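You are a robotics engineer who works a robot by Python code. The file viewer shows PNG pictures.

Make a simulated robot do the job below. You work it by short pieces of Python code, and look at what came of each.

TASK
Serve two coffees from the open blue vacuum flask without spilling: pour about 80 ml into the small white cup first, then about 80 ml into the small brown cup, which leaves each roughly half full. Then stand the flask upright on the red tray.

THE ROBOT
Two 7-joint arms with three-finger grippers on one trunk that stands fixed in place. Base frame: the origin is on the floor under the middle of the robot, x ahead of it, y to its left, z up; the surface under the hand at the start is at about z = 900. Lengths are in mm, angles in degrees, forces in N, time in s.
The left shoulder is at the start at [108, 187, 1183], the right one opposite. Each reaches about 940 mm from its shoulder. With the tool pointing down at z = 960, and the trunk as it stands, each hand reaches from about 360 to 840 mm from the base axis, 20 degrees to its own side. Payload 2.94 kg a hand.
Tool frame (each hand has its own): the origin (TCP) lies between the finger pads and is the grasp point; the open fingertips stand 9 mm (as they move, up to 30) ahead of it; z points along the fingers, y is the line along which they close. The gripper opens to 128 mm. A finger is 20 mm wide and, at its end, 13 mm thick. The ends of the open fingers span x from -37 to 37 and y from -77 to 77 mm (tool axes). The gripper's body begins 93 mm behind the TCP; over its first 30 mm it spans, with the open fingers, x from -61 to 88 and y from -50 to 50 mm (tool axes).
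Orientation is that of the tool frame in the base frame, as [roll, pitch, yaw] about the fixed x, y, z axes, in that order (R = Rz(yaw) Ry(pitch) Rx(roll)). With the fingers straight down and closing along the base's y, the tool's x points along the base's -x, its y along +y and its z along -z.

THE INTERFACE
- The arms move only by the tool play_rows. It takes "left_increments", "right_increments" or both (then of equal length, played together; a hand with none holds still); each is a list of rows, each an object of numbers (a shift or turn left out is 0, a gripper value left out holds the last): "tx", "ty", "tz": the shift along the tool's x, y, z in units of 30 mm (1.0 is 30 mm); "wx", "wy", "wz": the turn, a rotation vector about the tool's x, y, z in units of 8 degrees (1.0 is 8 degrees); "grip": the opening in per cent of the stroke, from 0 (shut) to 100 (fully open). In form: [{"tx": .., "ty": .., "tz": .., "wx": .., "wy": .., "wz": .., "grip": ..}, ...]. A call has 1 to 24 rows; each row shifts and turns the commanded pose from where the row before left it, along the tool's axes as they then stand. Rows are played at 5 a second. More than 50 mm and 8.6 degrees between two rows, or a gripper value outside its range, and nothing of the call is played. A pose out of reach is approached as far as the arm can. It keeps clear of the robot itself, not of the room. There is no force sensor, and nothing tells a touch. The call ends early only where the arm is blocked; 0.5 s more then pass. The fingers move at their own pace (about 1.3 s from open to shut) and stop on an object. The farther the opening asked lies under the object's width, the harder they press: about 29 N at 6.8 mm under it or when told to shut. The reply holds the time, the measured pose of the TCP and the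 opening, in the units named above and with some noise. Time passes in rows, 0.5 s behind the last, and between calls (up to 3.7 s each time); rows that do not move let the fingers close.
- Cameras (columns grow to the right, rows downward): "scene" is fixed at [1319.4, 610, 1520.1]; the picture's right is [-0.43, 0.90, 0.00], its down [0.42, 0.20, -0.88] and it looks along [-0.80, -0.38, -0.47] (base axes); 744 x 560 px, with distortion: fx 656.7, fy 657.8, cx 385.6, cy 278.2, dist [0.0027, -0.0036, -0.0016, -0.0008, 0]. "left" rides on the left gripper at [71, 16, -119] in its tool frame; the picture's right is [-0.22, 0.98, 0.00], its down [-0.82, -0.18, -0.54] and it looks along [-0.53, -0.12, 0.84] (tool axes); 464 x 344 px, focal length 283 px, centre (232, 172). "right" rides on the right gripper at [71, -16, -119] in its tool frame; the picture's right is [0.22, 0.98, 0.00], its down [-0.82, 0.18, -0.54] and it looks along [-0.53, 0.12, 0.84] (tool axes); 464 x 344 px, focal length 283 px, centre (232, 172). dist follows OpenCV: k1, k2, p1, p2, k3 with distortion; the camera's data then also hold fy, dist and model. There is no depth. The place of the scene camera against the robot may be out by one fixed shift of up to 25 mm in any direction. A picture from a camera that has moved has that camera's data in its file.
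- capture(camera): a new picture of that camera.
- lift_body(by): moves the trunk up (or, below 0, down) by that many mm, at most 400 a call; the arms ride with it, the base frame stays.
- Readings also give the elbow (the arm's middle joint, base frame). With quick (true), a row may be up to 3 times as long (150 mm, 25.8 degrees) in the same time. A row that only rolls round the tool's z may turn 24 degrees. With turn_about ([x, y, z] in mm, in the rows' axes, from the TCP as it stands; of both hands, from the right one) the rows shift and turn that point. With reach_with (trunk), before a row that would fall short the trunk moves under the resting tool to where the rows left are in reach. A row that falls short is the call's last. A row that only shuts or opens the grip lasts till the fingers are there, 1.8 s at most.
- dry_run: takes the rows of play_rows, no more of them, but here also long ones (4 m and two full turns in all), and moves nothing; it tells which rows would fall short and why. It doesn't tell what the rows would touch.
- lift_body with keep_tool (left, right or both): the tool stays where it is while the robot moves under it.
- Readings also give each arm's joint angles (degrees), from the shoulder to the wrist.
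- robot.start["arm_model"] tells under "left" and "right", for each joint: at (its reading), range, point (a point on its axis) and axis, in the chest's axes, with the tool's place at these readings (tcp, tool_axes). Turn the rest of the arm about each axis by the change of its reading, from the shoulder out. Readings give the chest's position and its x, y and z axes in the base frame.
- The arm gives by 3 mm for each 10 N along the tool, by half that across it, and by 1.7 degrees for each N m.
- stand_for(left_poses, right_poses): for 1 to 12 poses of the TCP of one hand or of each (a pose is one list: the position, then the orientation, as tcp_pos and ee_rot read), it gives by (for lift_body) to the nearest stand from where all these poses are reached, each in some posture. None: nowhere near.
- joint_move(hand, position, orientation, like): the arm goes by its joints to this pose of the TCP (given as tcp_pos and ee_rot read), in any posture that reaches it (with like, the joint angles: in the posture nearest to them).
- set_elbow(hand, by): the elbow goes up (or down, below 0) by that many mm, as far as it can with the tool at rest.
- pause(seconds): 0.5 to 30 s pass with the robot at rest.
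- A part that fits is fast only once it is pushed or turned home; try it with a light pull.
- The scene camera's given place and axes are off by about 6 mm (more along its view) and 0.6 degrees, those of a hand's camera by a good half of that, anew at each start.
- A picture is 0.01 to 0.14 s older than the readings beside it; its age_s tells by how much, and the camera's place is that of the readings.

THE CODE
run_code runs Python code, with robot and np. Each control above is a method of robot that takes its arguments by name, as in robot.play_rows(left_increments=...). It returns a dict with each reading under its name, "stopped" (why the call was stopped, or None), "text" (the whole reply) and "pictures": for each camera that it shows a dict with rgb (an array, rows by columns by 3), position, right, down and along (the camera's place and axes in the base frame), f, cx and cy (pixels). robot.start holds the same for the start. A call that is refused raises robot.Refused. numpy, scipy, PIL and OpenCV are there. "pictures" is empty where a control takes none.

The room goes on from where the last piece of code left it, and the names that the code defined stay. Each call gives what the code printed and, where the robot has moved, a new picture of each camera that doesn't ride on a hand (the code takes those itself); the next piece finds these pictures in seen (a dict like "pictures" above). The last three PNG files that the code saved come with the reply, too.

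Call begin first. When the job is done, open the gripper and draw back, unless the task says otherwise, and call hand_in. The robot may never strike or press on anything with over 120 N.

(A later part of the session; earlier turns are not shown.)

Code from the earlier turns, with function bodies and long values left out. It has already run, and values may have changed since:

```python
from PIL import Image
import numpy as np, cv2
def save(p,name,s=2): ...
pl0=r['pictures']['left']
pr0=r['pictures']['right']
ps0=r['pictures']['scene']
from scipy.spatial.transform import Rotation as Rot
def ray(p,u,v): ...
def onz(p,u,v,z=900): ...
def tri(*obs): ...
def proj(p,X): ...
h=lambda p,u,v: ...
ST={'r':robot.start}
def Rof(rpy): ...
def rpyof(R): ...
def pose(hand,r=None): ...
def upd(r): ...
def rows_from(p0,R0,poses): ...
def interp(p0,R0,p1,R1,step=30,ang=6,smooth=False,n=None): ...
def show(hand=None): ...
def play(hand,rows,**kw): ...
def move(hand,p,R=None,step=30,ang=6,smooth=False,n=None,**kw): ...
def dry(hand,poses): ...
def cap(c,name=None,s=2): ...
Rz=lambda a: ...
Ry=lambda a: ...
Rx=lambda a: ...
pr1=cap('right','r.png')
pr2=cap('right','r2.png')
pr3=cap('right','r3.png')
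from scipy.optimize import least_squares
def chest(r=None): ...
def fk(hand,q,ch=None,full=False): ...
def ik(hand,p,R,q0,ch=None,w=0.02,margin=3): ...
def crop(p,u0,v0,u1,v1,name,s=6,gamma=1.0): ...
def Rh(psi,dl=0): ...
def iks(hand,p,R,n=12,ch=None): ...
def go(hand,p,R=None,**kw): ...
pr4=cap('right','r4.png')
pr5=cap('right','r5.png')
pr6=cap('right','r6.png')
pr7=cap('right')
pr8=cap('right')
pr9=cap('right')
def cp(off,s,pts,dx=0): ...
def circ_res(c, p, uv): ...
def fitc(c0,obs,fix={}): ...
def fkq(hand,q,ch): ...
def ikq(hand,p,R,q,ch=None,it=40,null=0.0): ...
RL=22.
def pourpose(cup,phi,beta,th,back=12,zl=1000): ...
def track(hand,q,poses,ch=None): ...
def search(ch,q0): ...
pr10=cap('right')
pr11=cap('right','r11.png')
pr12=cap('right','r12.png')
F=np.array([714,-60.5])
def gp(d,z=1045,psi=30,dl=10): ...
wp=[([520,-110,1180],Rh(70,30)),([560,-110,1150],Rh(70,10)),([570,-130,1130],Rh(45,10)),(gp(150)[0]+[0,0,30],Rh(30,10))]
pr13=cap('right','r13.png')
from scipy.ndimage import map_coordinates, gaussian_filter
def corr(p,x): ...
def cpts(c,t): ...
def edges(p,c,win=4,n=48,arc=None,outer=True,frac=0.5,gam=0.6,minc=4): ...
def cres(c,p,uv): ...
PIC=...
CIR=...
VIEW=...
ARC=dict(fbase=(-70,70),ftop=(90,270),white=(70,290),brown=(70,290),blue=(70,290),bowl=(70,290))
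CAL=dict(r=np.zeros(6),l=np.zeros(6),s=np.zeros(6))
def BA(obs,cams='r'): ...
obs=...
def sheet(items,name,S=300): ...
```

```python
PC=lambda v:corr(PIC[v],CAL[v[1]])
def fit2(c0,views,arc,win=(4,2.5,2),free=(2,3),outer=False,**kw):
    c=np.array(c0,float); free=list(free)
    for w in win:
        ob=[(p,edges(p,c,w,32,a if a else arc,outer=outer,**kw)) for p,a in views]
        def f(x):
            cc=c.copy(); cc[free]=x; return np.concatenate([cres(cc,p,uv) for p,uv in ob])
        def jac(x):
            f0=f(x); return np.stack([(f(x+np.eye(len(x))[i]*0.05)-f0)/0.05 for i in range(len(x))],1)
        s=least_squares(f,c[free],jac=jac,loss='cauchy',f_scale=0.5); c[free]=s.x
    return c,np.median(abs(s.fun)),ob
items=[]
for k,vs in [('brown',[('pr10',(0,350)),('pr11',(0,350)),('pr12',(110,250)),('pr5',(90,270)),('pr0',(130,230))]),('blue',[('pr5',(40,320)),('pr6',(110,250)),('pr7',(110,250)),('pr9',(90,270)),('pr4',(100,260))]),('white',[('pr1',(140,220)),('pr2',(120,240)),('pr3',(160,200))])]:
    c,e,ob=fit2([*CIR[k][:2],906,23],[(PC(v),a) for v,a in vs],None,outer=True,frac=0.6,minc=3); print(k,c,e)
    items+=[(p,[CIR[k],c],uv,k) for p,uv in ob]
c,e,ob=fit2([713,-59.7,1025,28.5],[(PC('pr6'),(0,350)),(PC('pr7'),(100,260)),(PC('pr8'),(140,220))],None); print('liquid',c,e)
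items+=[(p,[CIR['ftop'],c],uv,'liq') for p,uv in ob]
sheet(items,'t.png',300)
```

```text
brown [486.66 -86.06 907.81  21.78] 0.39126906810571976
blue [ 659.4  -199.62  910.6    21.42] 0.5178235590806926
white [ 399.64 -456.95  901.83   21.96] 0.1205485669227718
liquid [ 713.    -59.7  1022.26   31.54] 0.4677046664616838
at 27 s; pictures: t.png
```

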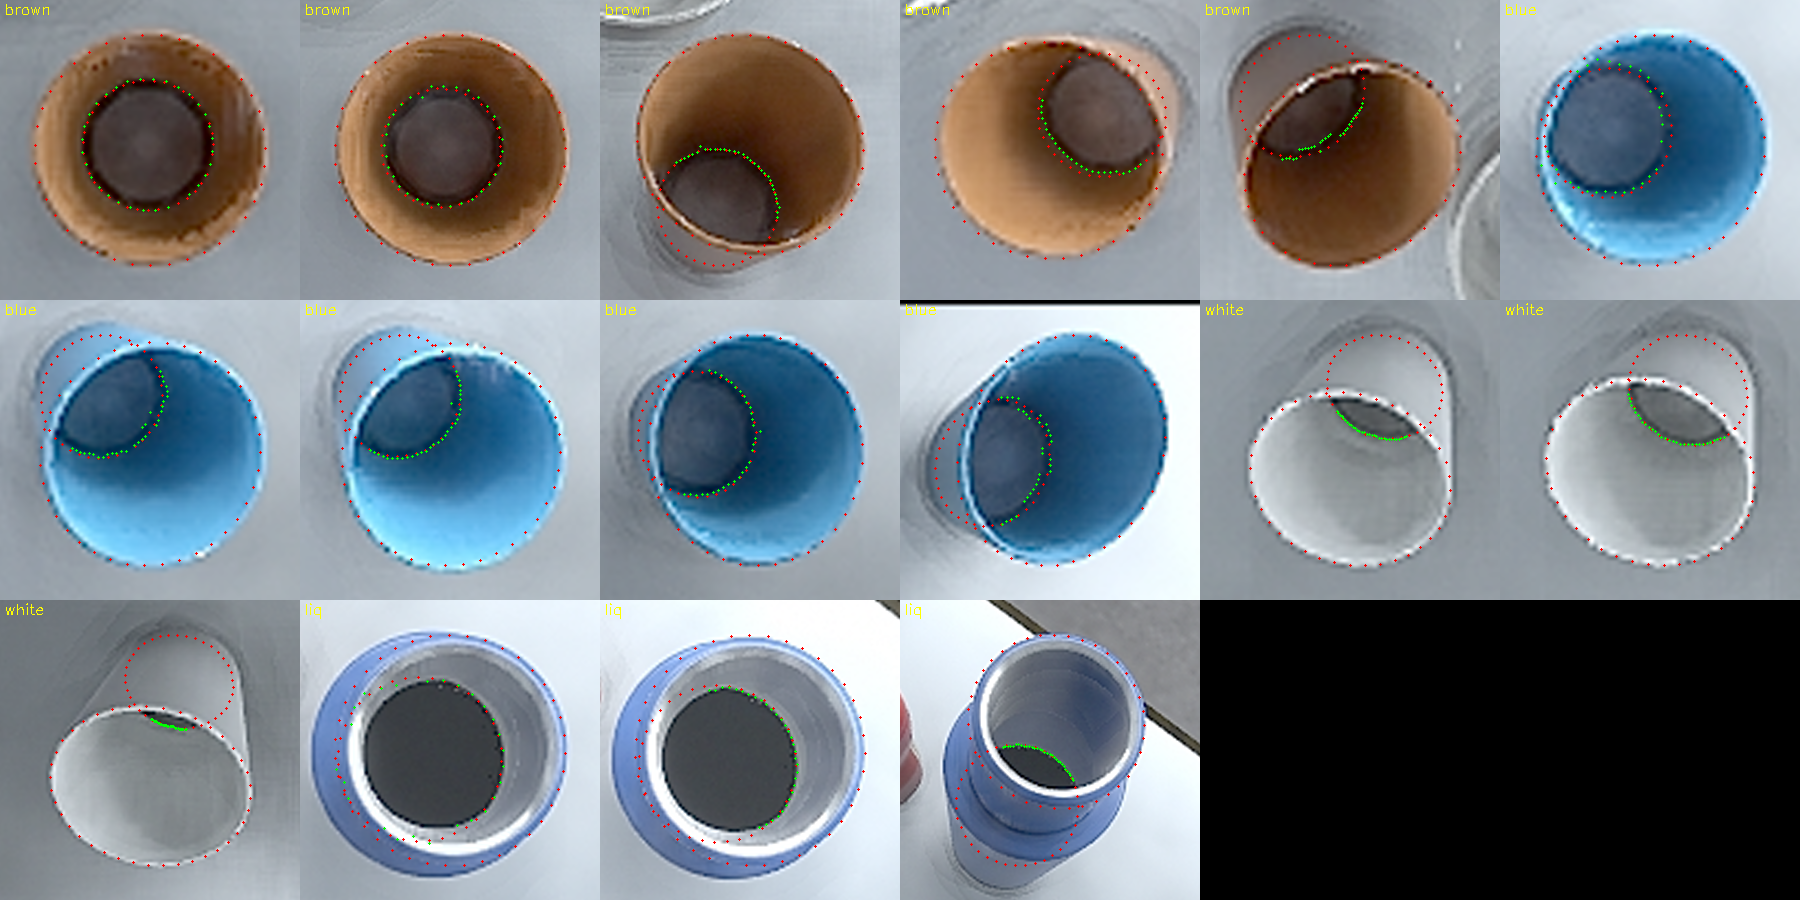

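```python
def calcam(p,pts,prior):
    def f(x):
        q=corr(p,x); return np.r_[np.concatenate([proj(q,X)[0]-uv for X,uv in pts]),x/prior*0.5]
    s=least_squares(f,np.zeros(6)); return s.x,s.fun
g=lambda u,v:np.array([u/2-.25,v/2-.25])
CAL['s'],e=calcam(ps0,[(CIR['white'][:3],g(228,432)),(CIR['brown'][:3],g(470,536)),(CIR['bowl'][:3],g(563,603)),(CIR['ftop'][:3],g(267,449)),(CIR['blue'][:3],g(220,600))],np.array([20,20,20,.7,.7,.7])); print(CAL['s'],e)
CAL['l'],e=calcam(pl0,[(CIR['brown'][:3],g(210,310)),(CIR['bowl'][:3],g(343,279)),(CIR['ftop'][:3],g(284,664))],np.array([3,3,3,.4,.4,.4])); print(CAL['l'],e)
S=PC('ps0')
print('cap',tri(h(S,419,540),h(PC('pr9'),224,120),h(PC('pr6'),219,193),h(PC('pl0'),419,578)))
# silhouette rays of ketchup's side toward the flask: closest distance to flask axis
def axdist(p,u,v,F=(713,-59.7)):
    o,d=ray(*h(p,u,v)); t=((np.array(F)-o[:2])@d[:2])/(d[:2]@d[:2]); X=o+t*d; return X,np.linalg.norm(X[:2]-F)
for v,uv in [('pr13',(337,190)),('pr13',(328,130)),('pr13',(330,260)),('ps0',(377,640)),('pl0',(385,510))]: print(v,axdist(PC(v),*uv))
print(tri(h(PC('pr13'),337,190),h(S,377,640),h(PC('pl0'),385,510)))
print('flask silhouette',axdist(PC('pr13'),364,280),axdist(PC('pr13'),509,280),axdist(PC('pr13'),382,150),axdist(PC('pr13'),551,150))
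sheet([(S,[CIR[k]],None,k) for k in CIR]+[(PC('pl0'),[CIR[k]],None,k) for k in ['brown','bowl','ftop','fbase']],'t.png',300)
```

```text
[-9.01 -6.29 24.65 -0.75  0.05  0.14] [-0.64  0.15 -0.73  0.06  0.5   0.94 -0.73 -0.12  1.57 -0.92 -0.23 -0.16
  0.62 -0.54  0.04  0.1 ]
[-2.19  0.   -2.07 -0.04 -0.55 -0.06] [-0.14 -0.63 -0.2   0.52  0.21  0.13 -0.36  0.   -0.34 -0.05 -0.69 -0.08]
cap (array([ 700.15,   47.9 , 1104.71]), [1.3, 0.4, 1.0, 0.2])
pr13 (array([ 678.36,  -16.64, 1051.55]), np.float64(55.25952382332817))
pr13 (array([ 673.68,  -13.1 , 1080.14]), np.float64(60.96910227790719))
pr13 (array([ 677.77,  -16.17, 1011.49]), np.float64(56.00122579795964))
ps0 (array([678.08, -24.38, 994.83]), np.float64(49.67270072593744))
pl0 (array([735.69,  -6.74, 994.35]), np.float64(57.61411332117469))
(array([ 709.33,    7.78, 1023.93]), [4.9, 2.3, 4.3])
flask silhouette (array([691.61, -28.81, 998.72]), np.float64(37.570131220025516)) (array([ 724.33,  -95.98, 1021.13]), np.float64(38.00940586629856)) (array([ 691.98,  -29.2 , 1073.09]), np.float64(37.03716992088261)) (array([ 724.16,  -94.85, 1092.74]), np.float64(36.88133340196694))
at 27 s; pictures: t.png
```

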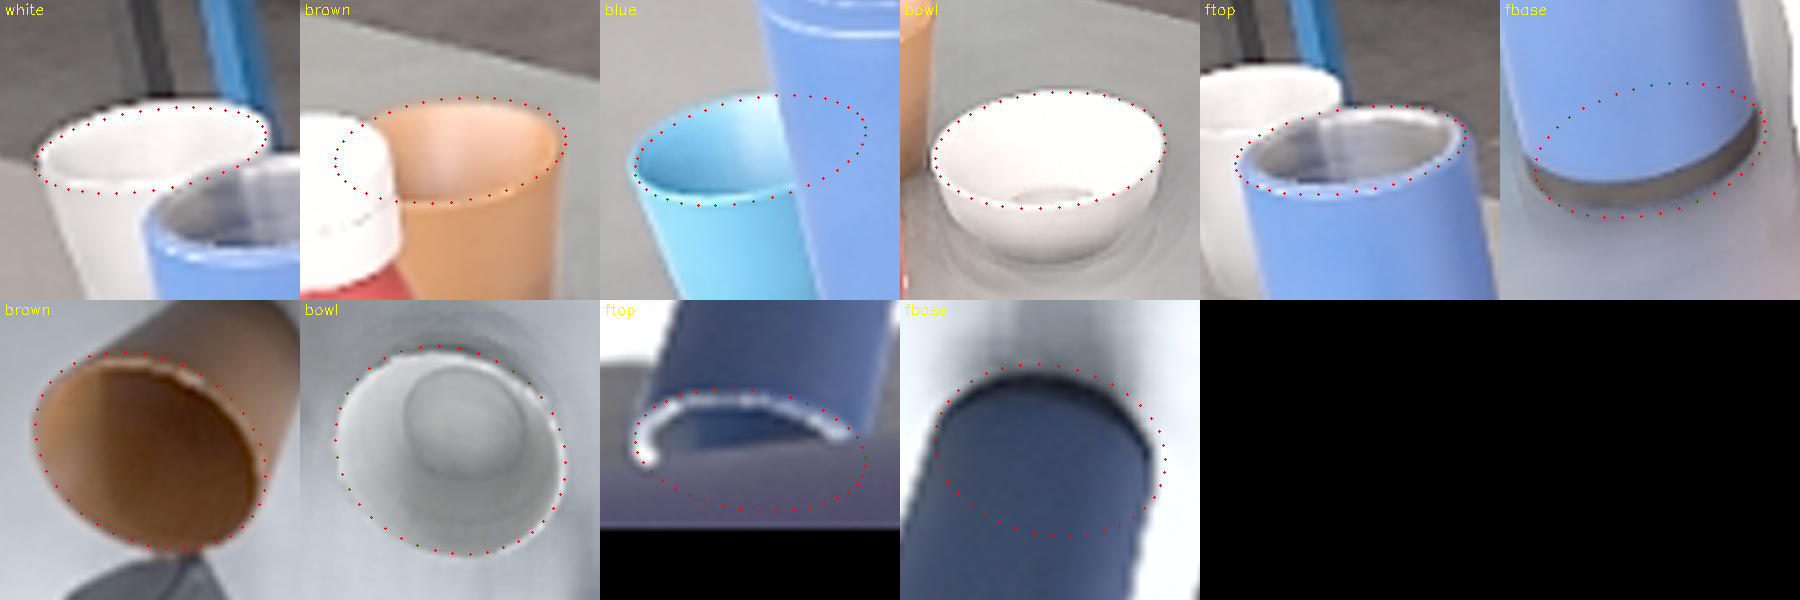

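```python
F=np.array([713.1,-59.7])
def grip(hand,g,n=1):
    return play(hand,[dict(grip=g)]+[dict()]*(n-1))
print(dry('right',[gp(130,1055,50),gp(70,1042,50),gp(0,1042,50)]))
grip('right',75)
go('right',*gp(130,1055,50),step=20,ang=4); go('right',*gp(70,1042,50),step=15); show('right')
pr14=cap('right','r.png')
q=corr(pr14,CAL['r']); print(axdist(q,364,280))
```

```text
every row is in reach
right [668.8, -112.3, 1054.7] [-179.7, -79.9, 49.9] grip 96.0 q [38.3, 48.8, -35.2, 85.2, -52.6, 21.8, -73.5] elb [213.1, -432.7, 1132.8]
t 31.2 chest [-10.3, -0.6, 1337.3] stopped None
(array([ 685.42,  -40.64, 1011.98]), np.float64(33.52593120241787))
at 31 s; pictures: scene, r.png
```

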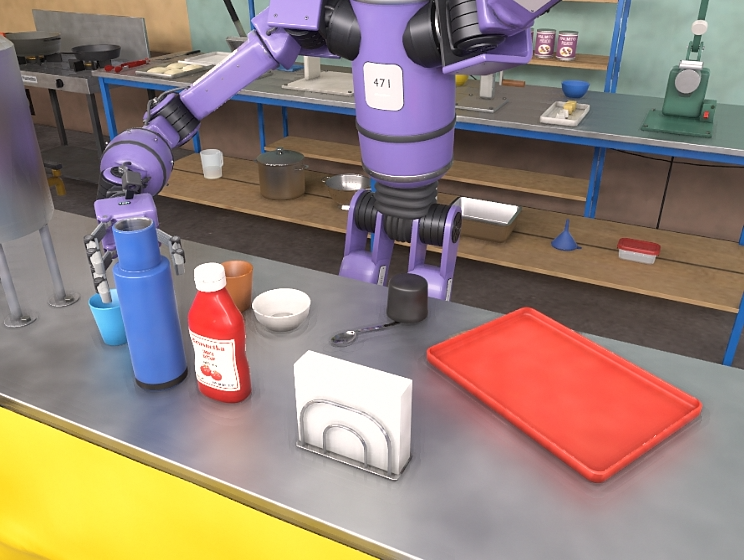

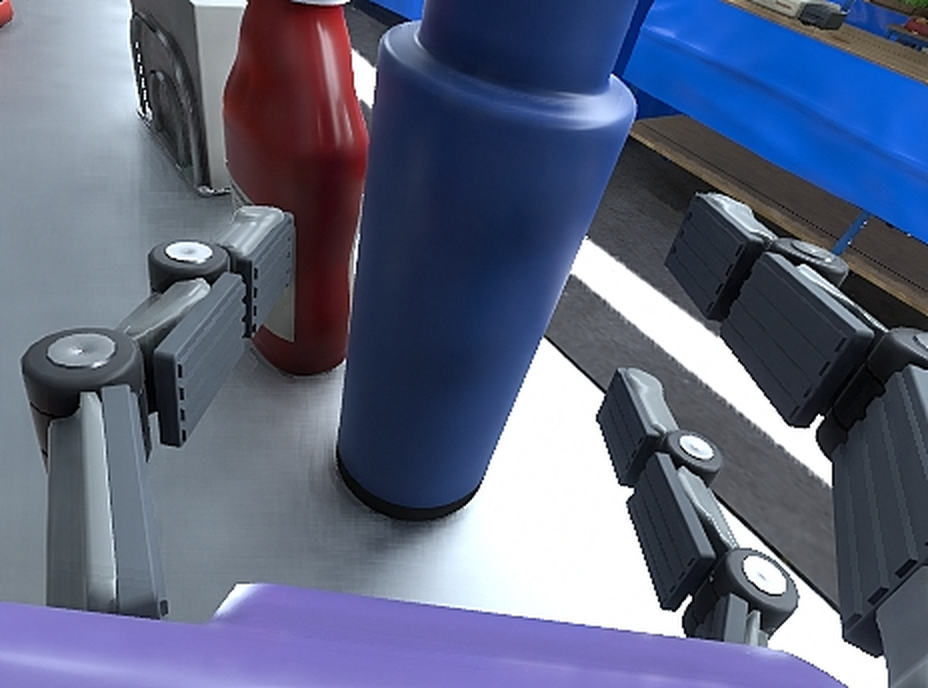

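```python
P,R=pose('right')
def intool(u,v,y):
    o,d=ray(*h(q,u,v)); o=R.T@(o-P); d=R.T@d; return o+d*(y-o[1])/d[1]
for uv in [(294,213),(250,255),(248,335),(293,280),(243,275),(170,347)]: print('L',intool(*uv,-48))
for uv in [(698,193),(760,240),(718,318),(665,265),(615,370),(642,435),(620,485),(597,420)]: print('R',intool(*uv,48))
print(axdist(q,357,260),axdist(q,574,260))
```

```text
L [ 11.65 -48.    19.32]
L [ 15.94 -48.   -15.72]
L [ -2.25 -48.   -16.14]
L [ -9.   -48.    22.95]
L [ 13.63 -48.   -19.81]
L [ 17.84 -48.   -50.97]
R [37.69 48.   19.65]
R [ 38.91  48.   -13.09]
R [ 20.89  48.   -12.96]
R [17.88 48.   19.99]
R [-18.05  48.    21.73]
R [-17.58  48.    -7.61]
R [-34.27  48.    -9.27]
R [-35.6  48.   19. ]
(array([ 682.33,  -39.38, 1020.98]), np.float64(36.79136735511157)) (array([ 732.61,  -91.54, 1043.76]), np.float64(37.39406645462027))
at 31 s; pictures: none, as the robot has not moved
```

```python
go('right',*gp(5,1042,50),step=10); show('right')
pr15=cap('right','r.png'); pl1=cap('left','l.png')
```

```text
right [710.0, -64.0, 1043.8] [-179.9, -79.9, 49.7] grip 96.0 q [45.1, 41.0, -38.6, 75.8, -54.7, 20.9, -74.0] elb [254.8, -386.8, 1125.8]
t 33.2 chest [-10.6, -0.8, 1337.3] stopped None
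at 33 s; pictures: scene, r.png, l.png
```

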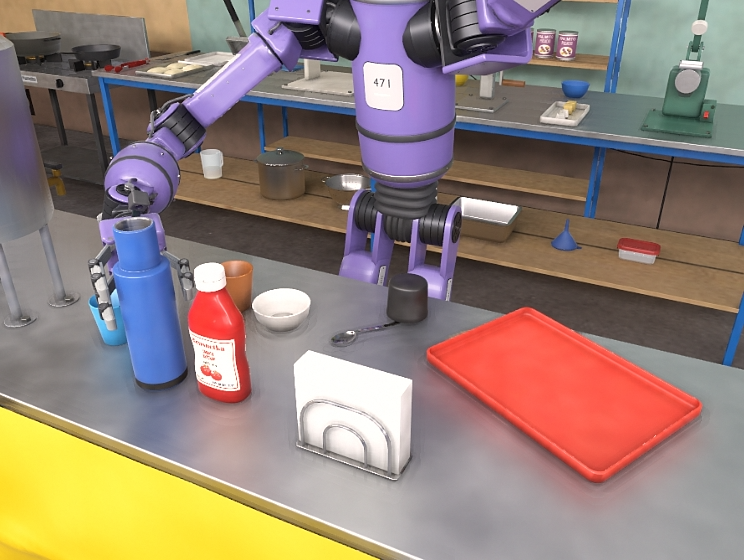

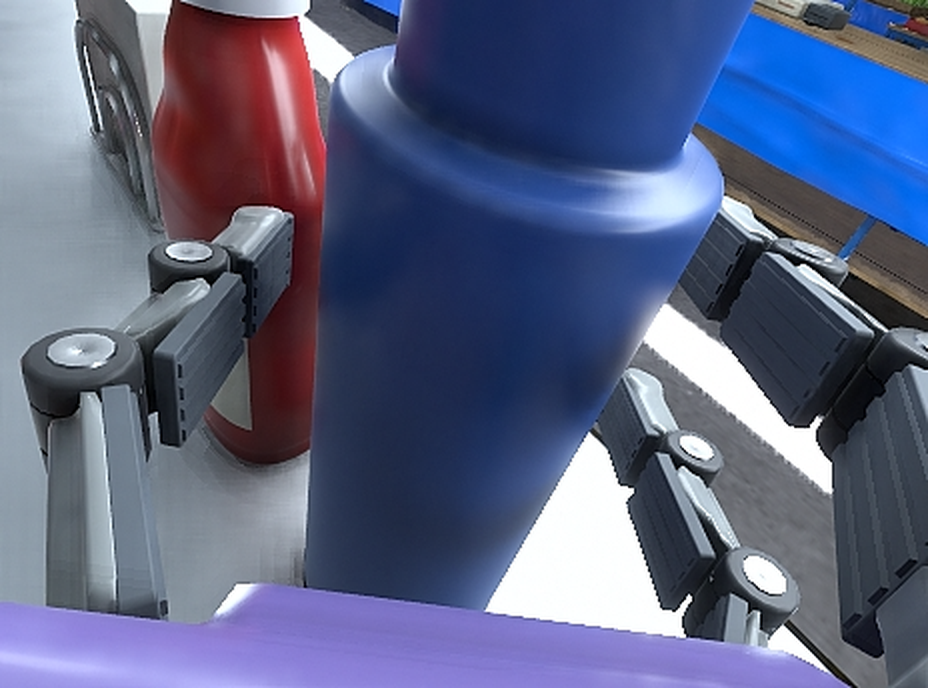

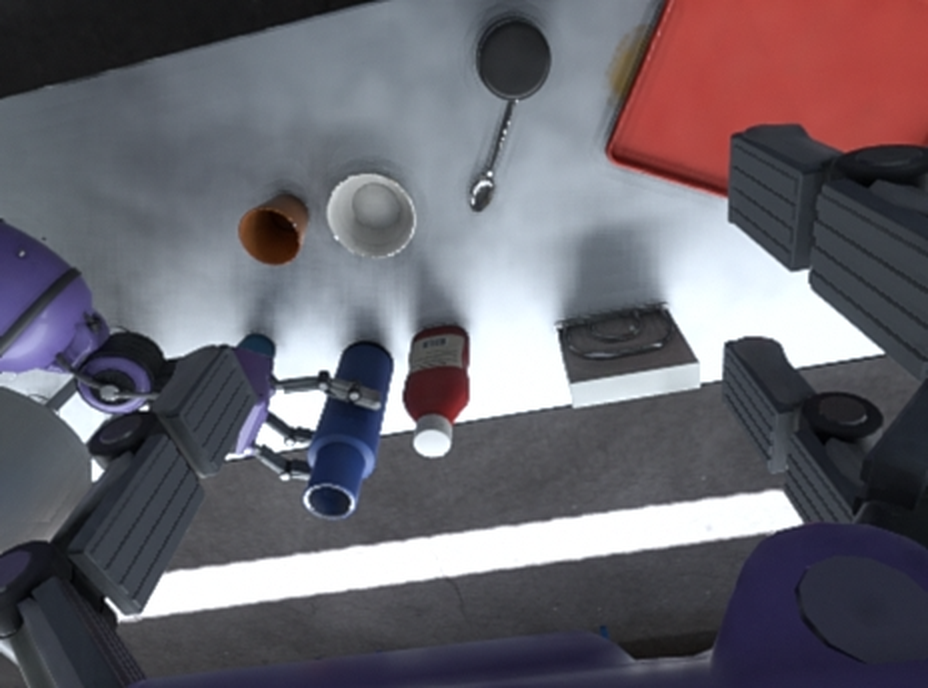

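```python
grip('right',63); show('right')
grip('right',56); show('right')
grip('right',0,3); show('right')
Pg,Rg=pose('right')
pr16=cap('right','r.png'); ps1=cap('scene')
```

```text
right [710.0, -64.4, 1043.6] [-179.9, -79.9, 49.7] grip 80.6 q [45.0, 41.0, -38.6, 75.8, -54.6, 20.9, -74.0] elb [254.8, -386.8, 1125.8]
t 34.0 chest [-10.4, -0.7, 1337.3] stopped None
right [709.0, -64.0, 1043.5] [179.4, -79.9, 50.3] grip 72.3 q [45.0, 41.0, -38.5, 75.8, -54.7, 20.9, -74.1] elb [254.8, -386.8, 1125.8]
t 34.8 chest [-10.4, -0.7, 1337.3] stopped None
right [708.6, -63.6, 1043.5] [177.6, -80.3, 52.4] grip 72.0 q [44.8, 40.6, -37.9, 75.5, -54.6, 21.5, -75.1] elb [252.2, -387.6, 1123.8]
t 36.2 chest [-10.5, -0.7, 1337.3] stopped None
at 36 s; pictures: scene, r.png
```

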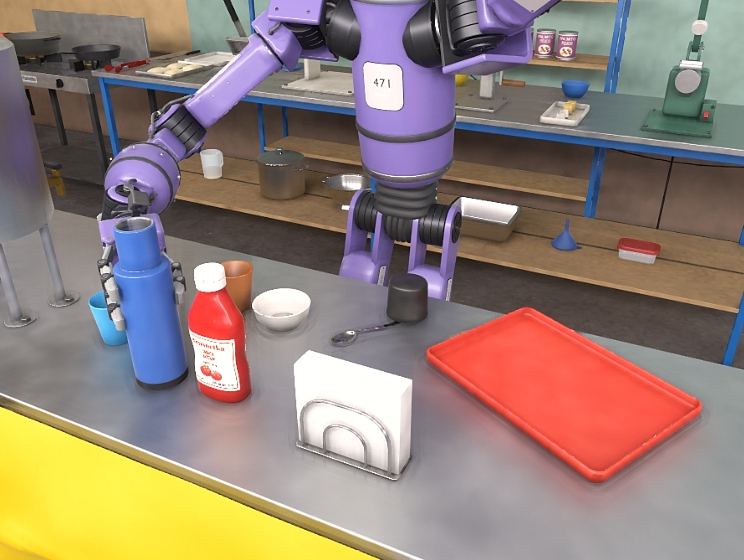

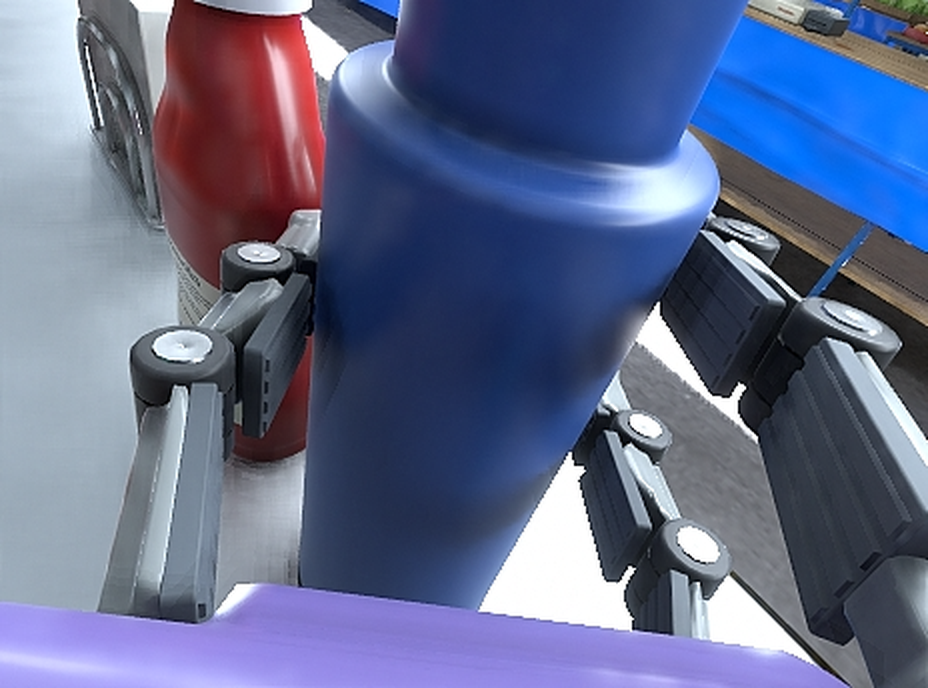

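```python
go('right',Pg+[0,0,20],Rh(50,10),step=5); show('right'); pr17=cap('right')
go('right',Pg+[-10,-25,130],Rh(50,10),step=15,smooth=True); show('right'); pr18=cap('right','r.png'); pl2=cap('left','l.png')
```

```text
right [709.7, -63.4, 1062.9] [-178.6, -79.8, 48.8] grip 72.0 q [46.7, 43.4, -40.4, 77.9, -55.0, 19.8, -70.3] elb [259.1, -398.2, 1140.1]
t 37.4 chest [-9.8, 1.1, 1337.7] stopped None
right [699.5, -88.7, 1171.4] [-178.7, -80.0, 48.4] grip 72.0 q [55.7, 58.7, -48.3, 90.4, -55.6, 14.3, -52.7] elb [263.3, -450.4, 1234.3]
t 40.2 chest [-9.8, 1.1, 1337.7] stopped None
at 40 s; pictures: scene, r.png, l.png
```

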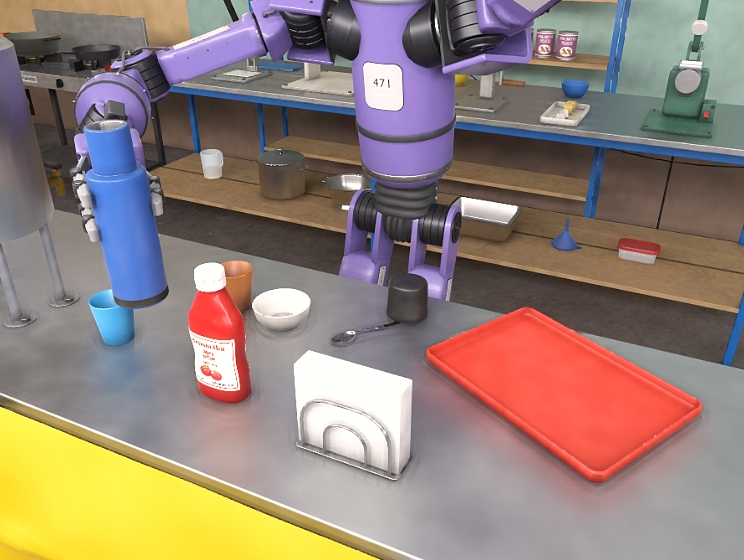

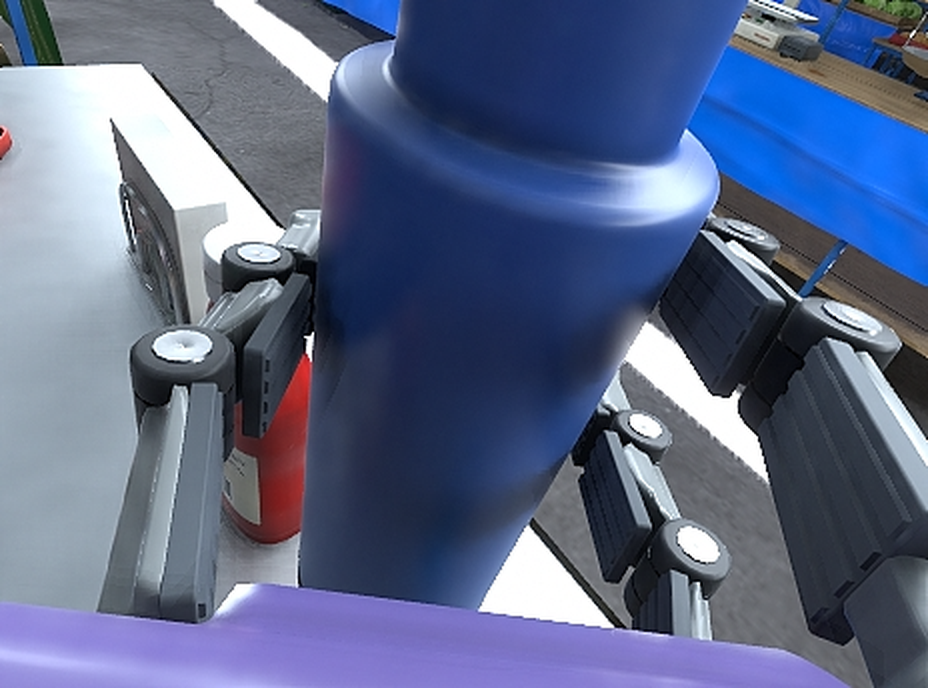

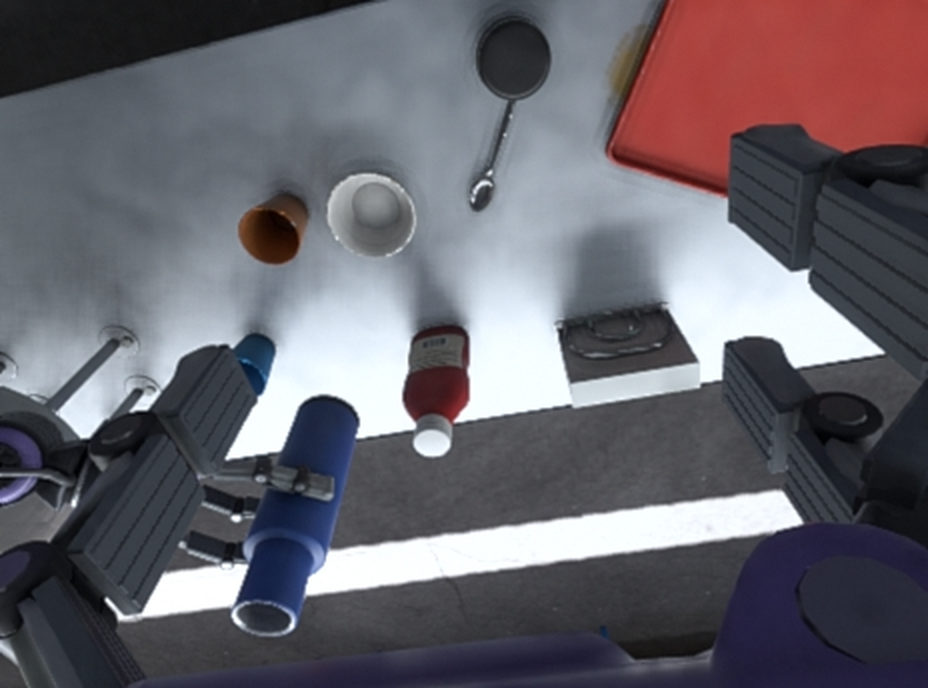

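```python
TOPt=Rg.T@(np.array([713.1,-59.7,1157.5])-Pg); At=Rg.T@np.array([0,0,1.]); print(TOPt,At)
TOPi=Rh(50,10).T@(np.array([713.1,-59.7,1157.5])-np.array([709.5,-64,1043.6])); print(TOPi)
TOP=(TOPt+TOPi)/2; AX=Rh(0,10).T@np.array([0,0,1.])
W=np.array(CIR['white'][:3]); B=np.array(CIR['brown'][:3])
q=corr(pr18,CAL['r']); P,R=pose('right')
def intoolx(u,v,x):
    o,d=ray(*h(q,u,v)); o=R.T@(o-P); d=R.T@d; return o+d*(x-o[0])/d[0]
print('knuckles',intoolx(132,350,11),intoolx(222,255,11),intoolx(896,340,38),intoolx(730,552,-17))
def pp(cup,phi,beta,th,back=12,zl=1002):
    Rf=Rz(phi)@Ry(th); R=Rf@Rh(beta,10)
    lip=np.array([cup[0]-back*np.cos(np.radians(phi)),cup[1]-back*np.sin(np.radians(phi)),zl])
    return lip-Rf@np.array([RL,0,0])-R@TOP,R
def sched(cup,phi,beta,th,back=12,zl=1002):
    # safe tilt path: TCP over its final place and high when upright, lip at its place from 70 deg on
    pe,_=pp(cup,phi,beta,70,back,zl+12); p,R=pp(cup,phi,beta,th,back,zl+max(0,76-th)*2)
    if th<70:
        s=(70-th)/70; p=pe+np.array([0,0,1])*(1140-pe[2])*np.sin(s*np.pi/2)
    return p,R
qn=ST['r']['right_joint angles']
for cup,nm in [(W,'W'),(B,'B')]:
  for phi,beta in [(-20,80),(-10,70),(0,60),(10,50),(0,70),(15,60),(20,45)]:
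    p0,R0=pose('right'); mid=(np.array([470,-150,1160.]),Rh(55,10))
    ps=interp(p0,R0,*mid,40,10)+interp(*mid,*sched(cup,phi,beta,0),40,10)+[sched(cup,phi,beta,t) for t in range(0,91,6)]
    o=track('right',qn,ps)
    print(nm,phi,beta,o and (o[0].round(),round(o[1]),o[2][3].round(),o[2][5].round()),sched(cup,phi,beta,78)[0])
CAMt=dict(left=np.array([71,16,-119.]),right=np.array([71,-16,-119.]))
def obs_pose(cup,az,el,dist,psi,dl):
    R=Rh(psi,dl); c=cup+dist*np.array([np.cos(np.radians(el))*np.cos(np.radians(az)),np.cos(np.radians(el))*np.sin(np.radians(az)),np.sin(np.radians(el))])
    return c-R@CAMt['left'],R
for az,psi in [(65,-100),(70,-95),(75,-95)]:
    p,R=obs_pose(W,az,58,240,psi,30); print(az,p)
    for qq in iks('left',p,R,6): print('  ',qq.round(),fk('left',qq,full=True)[2][3].round())
```

```text
[113.35   1.75 -13.39] [ 0.99  0.01 -0.17]
[113.14  -0.01 -14.26]
knuckles [ 11.   -56.4  -44.21] [ 11.   -55.37  -8.5 ] [ 38.    55.5  -45.44] [-17.    57.9  -41.81]
W -20 80 (array([-14.,  78., -11.,  80., -16.,  88., -32.]), 18, array([ -22., -553., 1257.]), array([ 239., -650., 1067.])) [ 276.99 -418.49 1001.7 ]
W -10 70 (array([ -7.,  85., -18.,  77., -22.,  92., -33.]), 18, array([  14., -560., 1290.]), array([ 277., -664., 1107.])) [ 272.05 -439.92 1002.66]
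W 0 60 (array([  3.,  89., -26.,  76., -31.,  94., -34.]), 18, array([  42., -561., 1314.]), array([ 315., -665., 1145.])) [ 270.84 -461.75 1003.53]
W 10 50 (array([ 11.,  92., -31.,  77., -42.,  96., -35.]), 18, array([  62., -560., 1331.]), array([ 348., -652., 1179.])) [ 273.35 -483.36 1004.29]
W 0 70 (array([ 14.,  88., -44.,  68., -21., 101., -42.]), 14, array([  68., -557., 1300.]), array([ 315., -683., 1107.])) [ 271.03 -462.34 1002.66]
W 15 60 (array([ 36.,  89., -64.,  64., -33., 105., -48.]), 10, array([ 115., -549., 1321.]), array([ 372., -679., 1145.])) [ 276.48 -494.92 1003.53]
W 20 45 (array([ 23.,  93., -42.,  76., -49.,  99., -40.]), 16, array([  86., -556., 1338.]), array([ 378., -645., 1195.])) [ 279.65 -504.52 1004.62]
B -20 80 (array([ 28.,  70., -56., 118., -14.,  26., -26.]), 1, array([ 132., -519., 1204.]), array([ 326., -279., 1067.])) [ 364.01  -47.6  1001.7 ]
B -10 70 (array([ 46.,  76., -71., 117., -20.,  32., -15.]), 1, array([ 176., -521., 1270.]), array([ 364., -293., 1107.])) [ 359.06  -69.03 1002.66]
B 0 60 (array([ 54.,  77., -73., 114., -35.,  43.,  -0.]), 2, array([ 197., -516., 1296.]), array([ 402., -294., 1145.])) [ 357.86  -90.86 1003.53]
B 10 50 (array([ 55.,  75., -66., 112., -50.,  58.,  11.]), 4, array([ 210., -508., 1289.]), array([ 435., -282., 1179.])) [ 360.37 -112.47 1004.29]
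B 0 70 (array([ 35.,  70., -51., 109., -37.,  53.,  -4.]), 9, array([ 158., -515., 1220.]), array([ 402., -312., 1107.])) [ 358.05  -91.45 1002.66]
B 15 60 (array([ 45.,  69., -54., 103., -45.,  70.,   0.]), 16, array([ 199., -502., 1239.]), array([ 459., -309., 1145.])) [ 363.49 -124.03 1003.53]
B 20 45 (array([ 53.,  70., -57., 107., -58.,  73.,  11.]), 10, array([ 221., -496., 1266.]), array([ 465., -274., 1195.])) [ 366.66 -133.63 1004.62]
65 [ 457.42 -410.99 1057.24]
   [ 101.    4. -105.   61.    4.   23.  -93.] [ 378.   70. 1329.]
   [ 113.   -1. -125.   61. -127.  -31.   59.] [ 358.   24. 1381.]
   [ 82.   4. -74.  61. 116. -35. 126.] [ 365.  100. 1227.]
   [ 59. -15. -26.  60.  62. -67. 125.] [ 269.   37. 1117.]
   [ 102.    4. -106.   61.    9.   24.  -96.] [ 377.   67. 1333.]
70 [ 453.19 -406.13 1057.24]
   [  52.  -19.  -22.   67. -130.   69.  -51.] [ 237.   28. 1093.]
   [ 72.   3. -61.  68. -92.  39. -37.] [ 345.  112. 1176.]
   [ 77.   5. -69.  68.  96. -34. 143.] [ 359.  116. 1201.]
   [ 106.    6. -111.   68. -150.  -16.   70.] [ 379.   69. 1357.]
   [ 103.    7. -107.   68.   14.   15.  -98.] [ 382.   79. 1343.]
75 [ 442.61 -402.8  1057.24]
   [ 49. -20. -22.  70.  48. -71. 130.] [ 225.   26. 1085.]
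   [ 49. -20. -22.  70.  48. -71. 130.] [ 225.   26. 1085.]
   [ 94.   9. -94.  72. 141. -15. 123.] [ 386.  108. 1299.]
   [ 89.   9. -88.  72. -58.  19. -45.] [ 383.  116. 1273.]
at 40 s; pictures: none, as the robot has not moved
```

```python
PHI,BETA=-10,70
wp=[(np.array([490,-160,1165.]),Rh(55,10)),(np.array([350,-320,1150.]),Rh(58,10)),sched(W,PHI,BETA,0)]
print(dry('right',wp+[sched(W,PHI,BETA,t) for t in range(10,91,10)]))
for w in wp:
    go('right',*w,step=25,smooth=True); show('right')
pr19=cap('right','r.png')
```

```text
every row is in reach
right [488.6, -160.2, 1166.9] [178.8, -80.1, 56.2] grip 72.0 q [13.7, 74.9, -17.5, 122.3, -47.0, 17.0, -64.5] elb [76.0, -543.5, 1230.6]
t 43.3 chest [-10.0, 0.9, 1337.7] stopped None
right [349.4, -321.1, 1151.1] [-179.5, -79.7, 57.4] grip 72.0 q [-28.7, 62.8, 26.8, 117.7, -33.5, 52.8, -84.0] elb [-113.2, -523.3, 1212.7]
t 46.1 chest [-7.2, -0.6, 1334.5] stopped None
right [273.7, -438.3, 1138.4] [-179.0, -80.2, 58.8] grip 72.0 q [-35.4, 58.7, 36.0, 100.2, -28.8, 77.6, -92.9] elb [-153.3, -508.0, 1220.6]
t 48.2 chest [-9.8, -0.5, 1335.6] stopped None
at 48 s; pictures: scene, r.png
```

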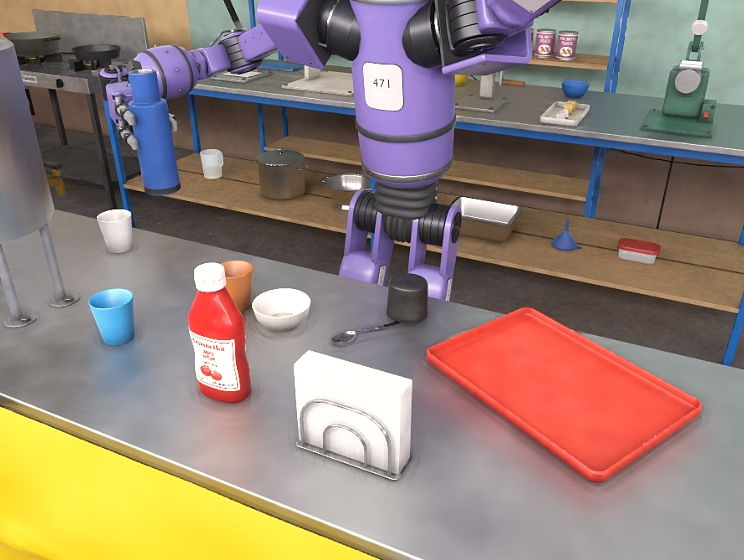

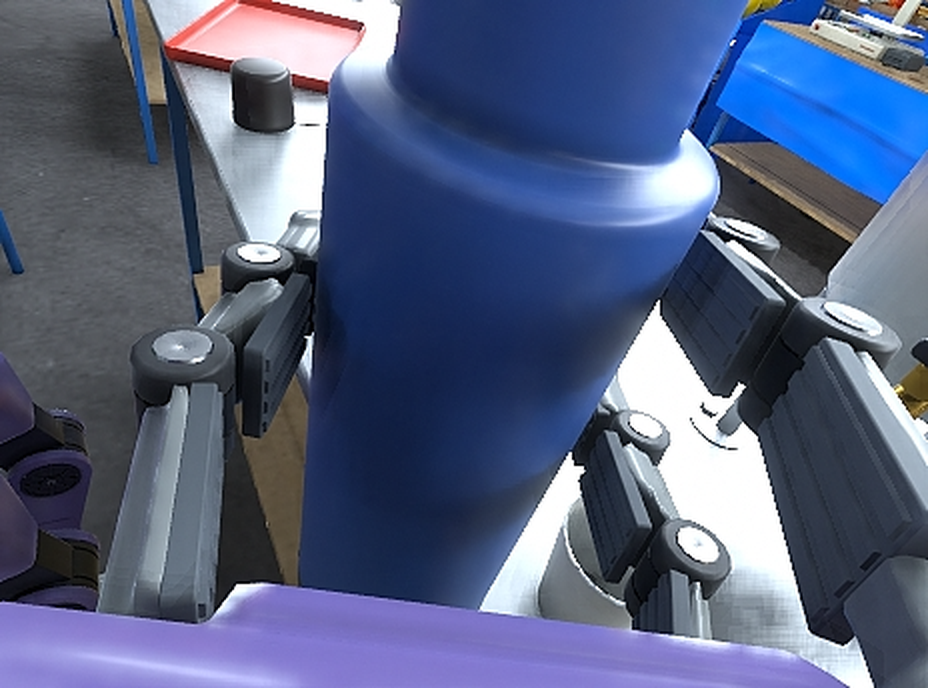

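```python
OB=obs_pose(B,75,60,265,-95,42); OW=obs_pose(W,70,58,275,-95,42)
wp=[(np.array([460,100,1330.]),Rh(-135,75)),(np.array([510,20,1180.]),Rh(-100,50)),OB,(np.array([480,-180,1090.]),Rh(-95,42)),OW]
print(OB[0],OW[0]); print(dry('left',wp))
```

```text
[ 533.33   -0.24 1074.01] [ 461.86 -362.17 1075.52]
every row is in reach
at 48 s; pictures: scene
```

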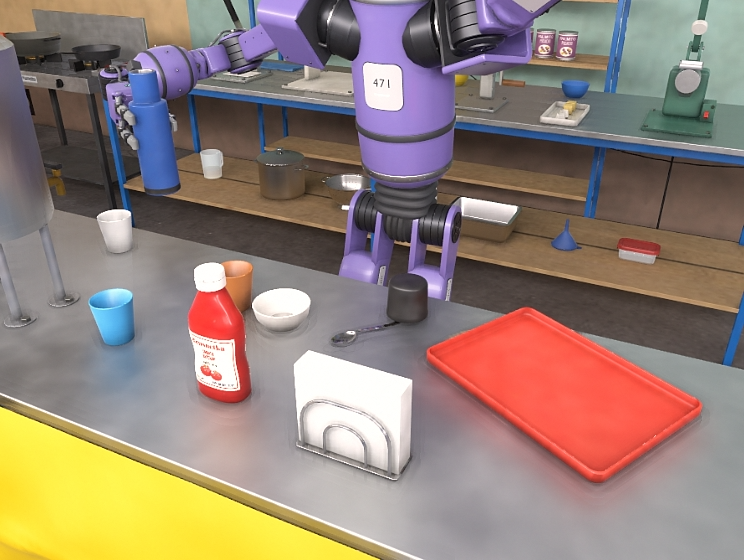

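```python
grip('left',80)
go('left',*wp[0]); pl3=cap('left')
go('left',*wp[1]); pl4=cap('left','l4.png'); show('left')
go('left',*wp[2]); pl5=cap('left','l5.png'); show()
```

```text
left [510.6, 19.1, 1179.5] [-179.9, -40.0, -100.1] grip 102.1 q [91.1, 64.0, -77.7, 98.7, 129.3, -58.5, 122.5] elb [314.9, 422.1, 1395.2]
t 53.3 chest [-11.5, -0.6, 1336.3] stopped None
left [534.4, 1.5, 1073.3] [-180.0, -47.7, -94.9] grip 102.1 q [78.7, 58.0, -77.9, 93.0, 129.4, -46.7, 114.6] elb [321.4, 416.6, 1315.9]
right [274.0, -438.1, 1138.9] [-179.3, -80.3, 59.1] grip 72.0 q [-35.9, 59.3, 35.9, 100.2, -28.0, 77.2, -93.6] elb [-150.4, -509.8, 1225.0]
t 54.6 chest [-10.1, -1.3, 1335.8] stopped None
at 55 s; pictures: scene, l4.png, l5.png
```

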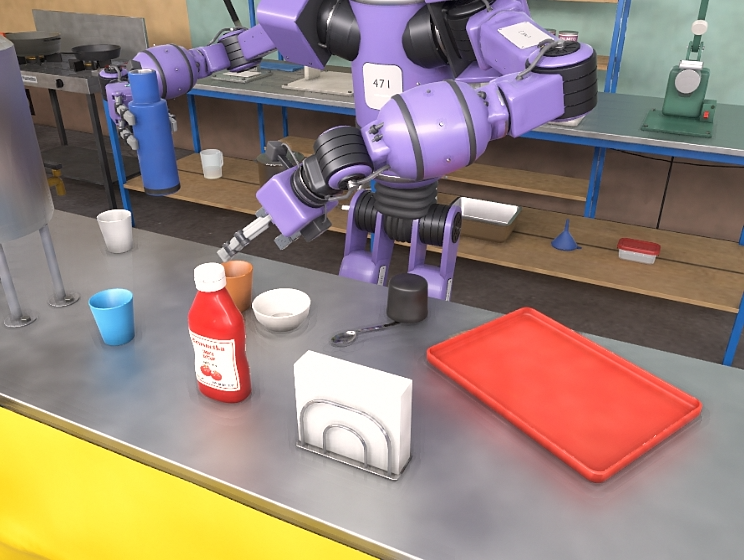

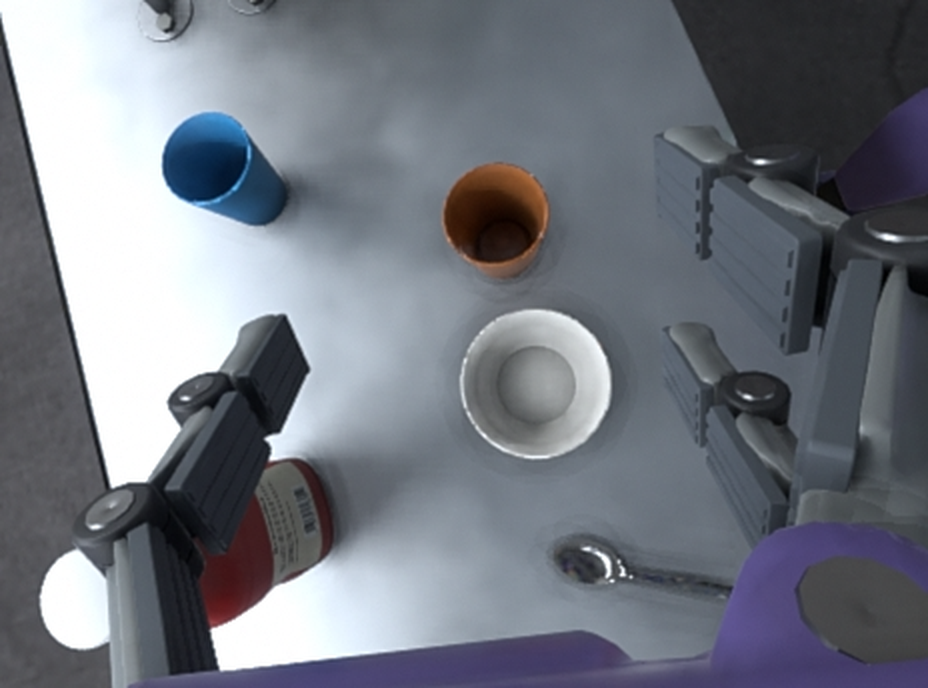

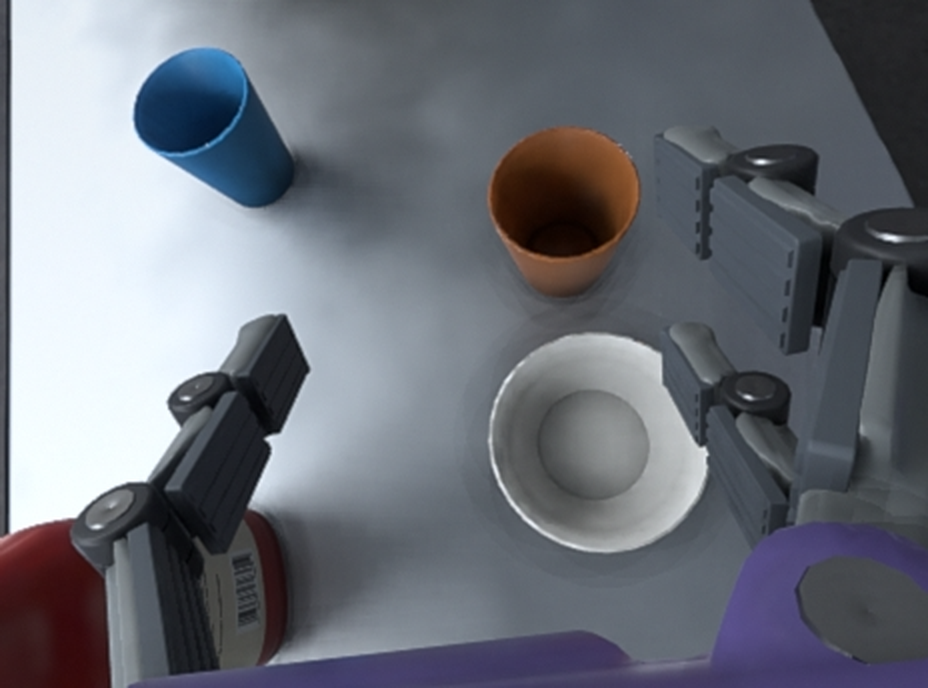

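```python
go('left',*wp[3]); pl6=cap('left')
go('left',wp[4][0]+[0,50,15],wp[4][1],step=20); pl7=cap('left'); show()
go('left',*wp[4],step=15); pl8=cap('left','l8.png'); show()
PIC.update(pl1=pl1,pl2=pl2,pl3=pl3,pl4=pl4,pl5=pl5,pl6=pl6,pl7=pl7,pl8=pl8)
VIEW['white']+=['pl6','pl7','pl8']; VIEW['brown']+=['pl0','pl2','pl4','pl5','pl3']; VIEW['blue']+=['pl4','pl5']; VIEW['bowl']+=['pl0','pl2','pl4','pl3']
for win in [5,3,2]:
    obs=[(k,v,edges(corr(PIC[v],CAL[v[1]]),np.array(CIR[k],float),win,32,ARC[k])) for k in CIR for v in VIEW[k]]
    print(BA(obs,'rl'),CAL['r'],CAL['l'])
for k in CIR: print(k,CIR[k])
sheet([(corr(PIC[v],CAL[v[1]]),[CIR[k]],uv,k+v) for k,v,uv in obs if v[1]=='l' or k=='white'],'t.png',300)
```

```text
left [463.5, -312.0, 1089.5] [179.5, -48.3, -94.6] grip 102.1 q [98.4, 22.3, -90.7, 84.2, 116.0, -27.1, 150.1] elb [399.6, 177.5, 1350.3]
right [273.9, -437.9, 1138.7] [-179.1, -80.3, 58.9] grip 72.0 q [-35.9, 59.3, 35.7, 100.2, -28.1, 77.2, -93.6] elb [-150.4, -509.8, 1225.0]
t 58.7 chest [-10.5, -1.0, 1336.0] stopped None
left [461.7, -363.6, 1076.6] [180.0, -47.9, -95.1] grip 102.1 q [98.3, 13.7, -90.4, 75.0, 116.4, -27.8, 149.2] elb [391.9, 125.1, 1336.5]
right [273.8, -437.9, 1138.7] [-179.1, -80.3, 58.9] grip 72.0 q [-35.8, 59.3, 35.6, 100.1, -28.1, 77.2, -93.6] elb [-150.4, -509.8, 1225.0]
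t 60.0 chest [-9.8, 0.3, 1336.9] stopped None
0.2806532753419561 [-3.84  0.98  2.99 -0.03  0.42  0.11] [ 0.62 -5.3  -3.68 -0.1  -0.63 -0.43]
0.2843862474365308 [-3.98  0.77  3.   -0.04  0.43  0.12] [ 0.45 -5.1  -3.69 -0.1  -0.6  -0.41]
0.27444130447675497 [-3.97  0.83  2.97 -0.04  0.44  0.13] [ 0.45 -5.06 -3.58 -0.08 -0.6  -0.42]
white [ 399.14 -456.9   974.62   33.63]
brown [486.32 -85.71 976.37  33.1 ]
blue [ 659.55 -199.31  976.36   33.45]
bowl [500.83  19.87 938.99  49.75]
ftop [ 712.47  -59.23 1156.28   26.88]
fbase [713.58 -59.31 903.93  37.37]
at 60 s; pictures: scene, l8.png, t.png
```

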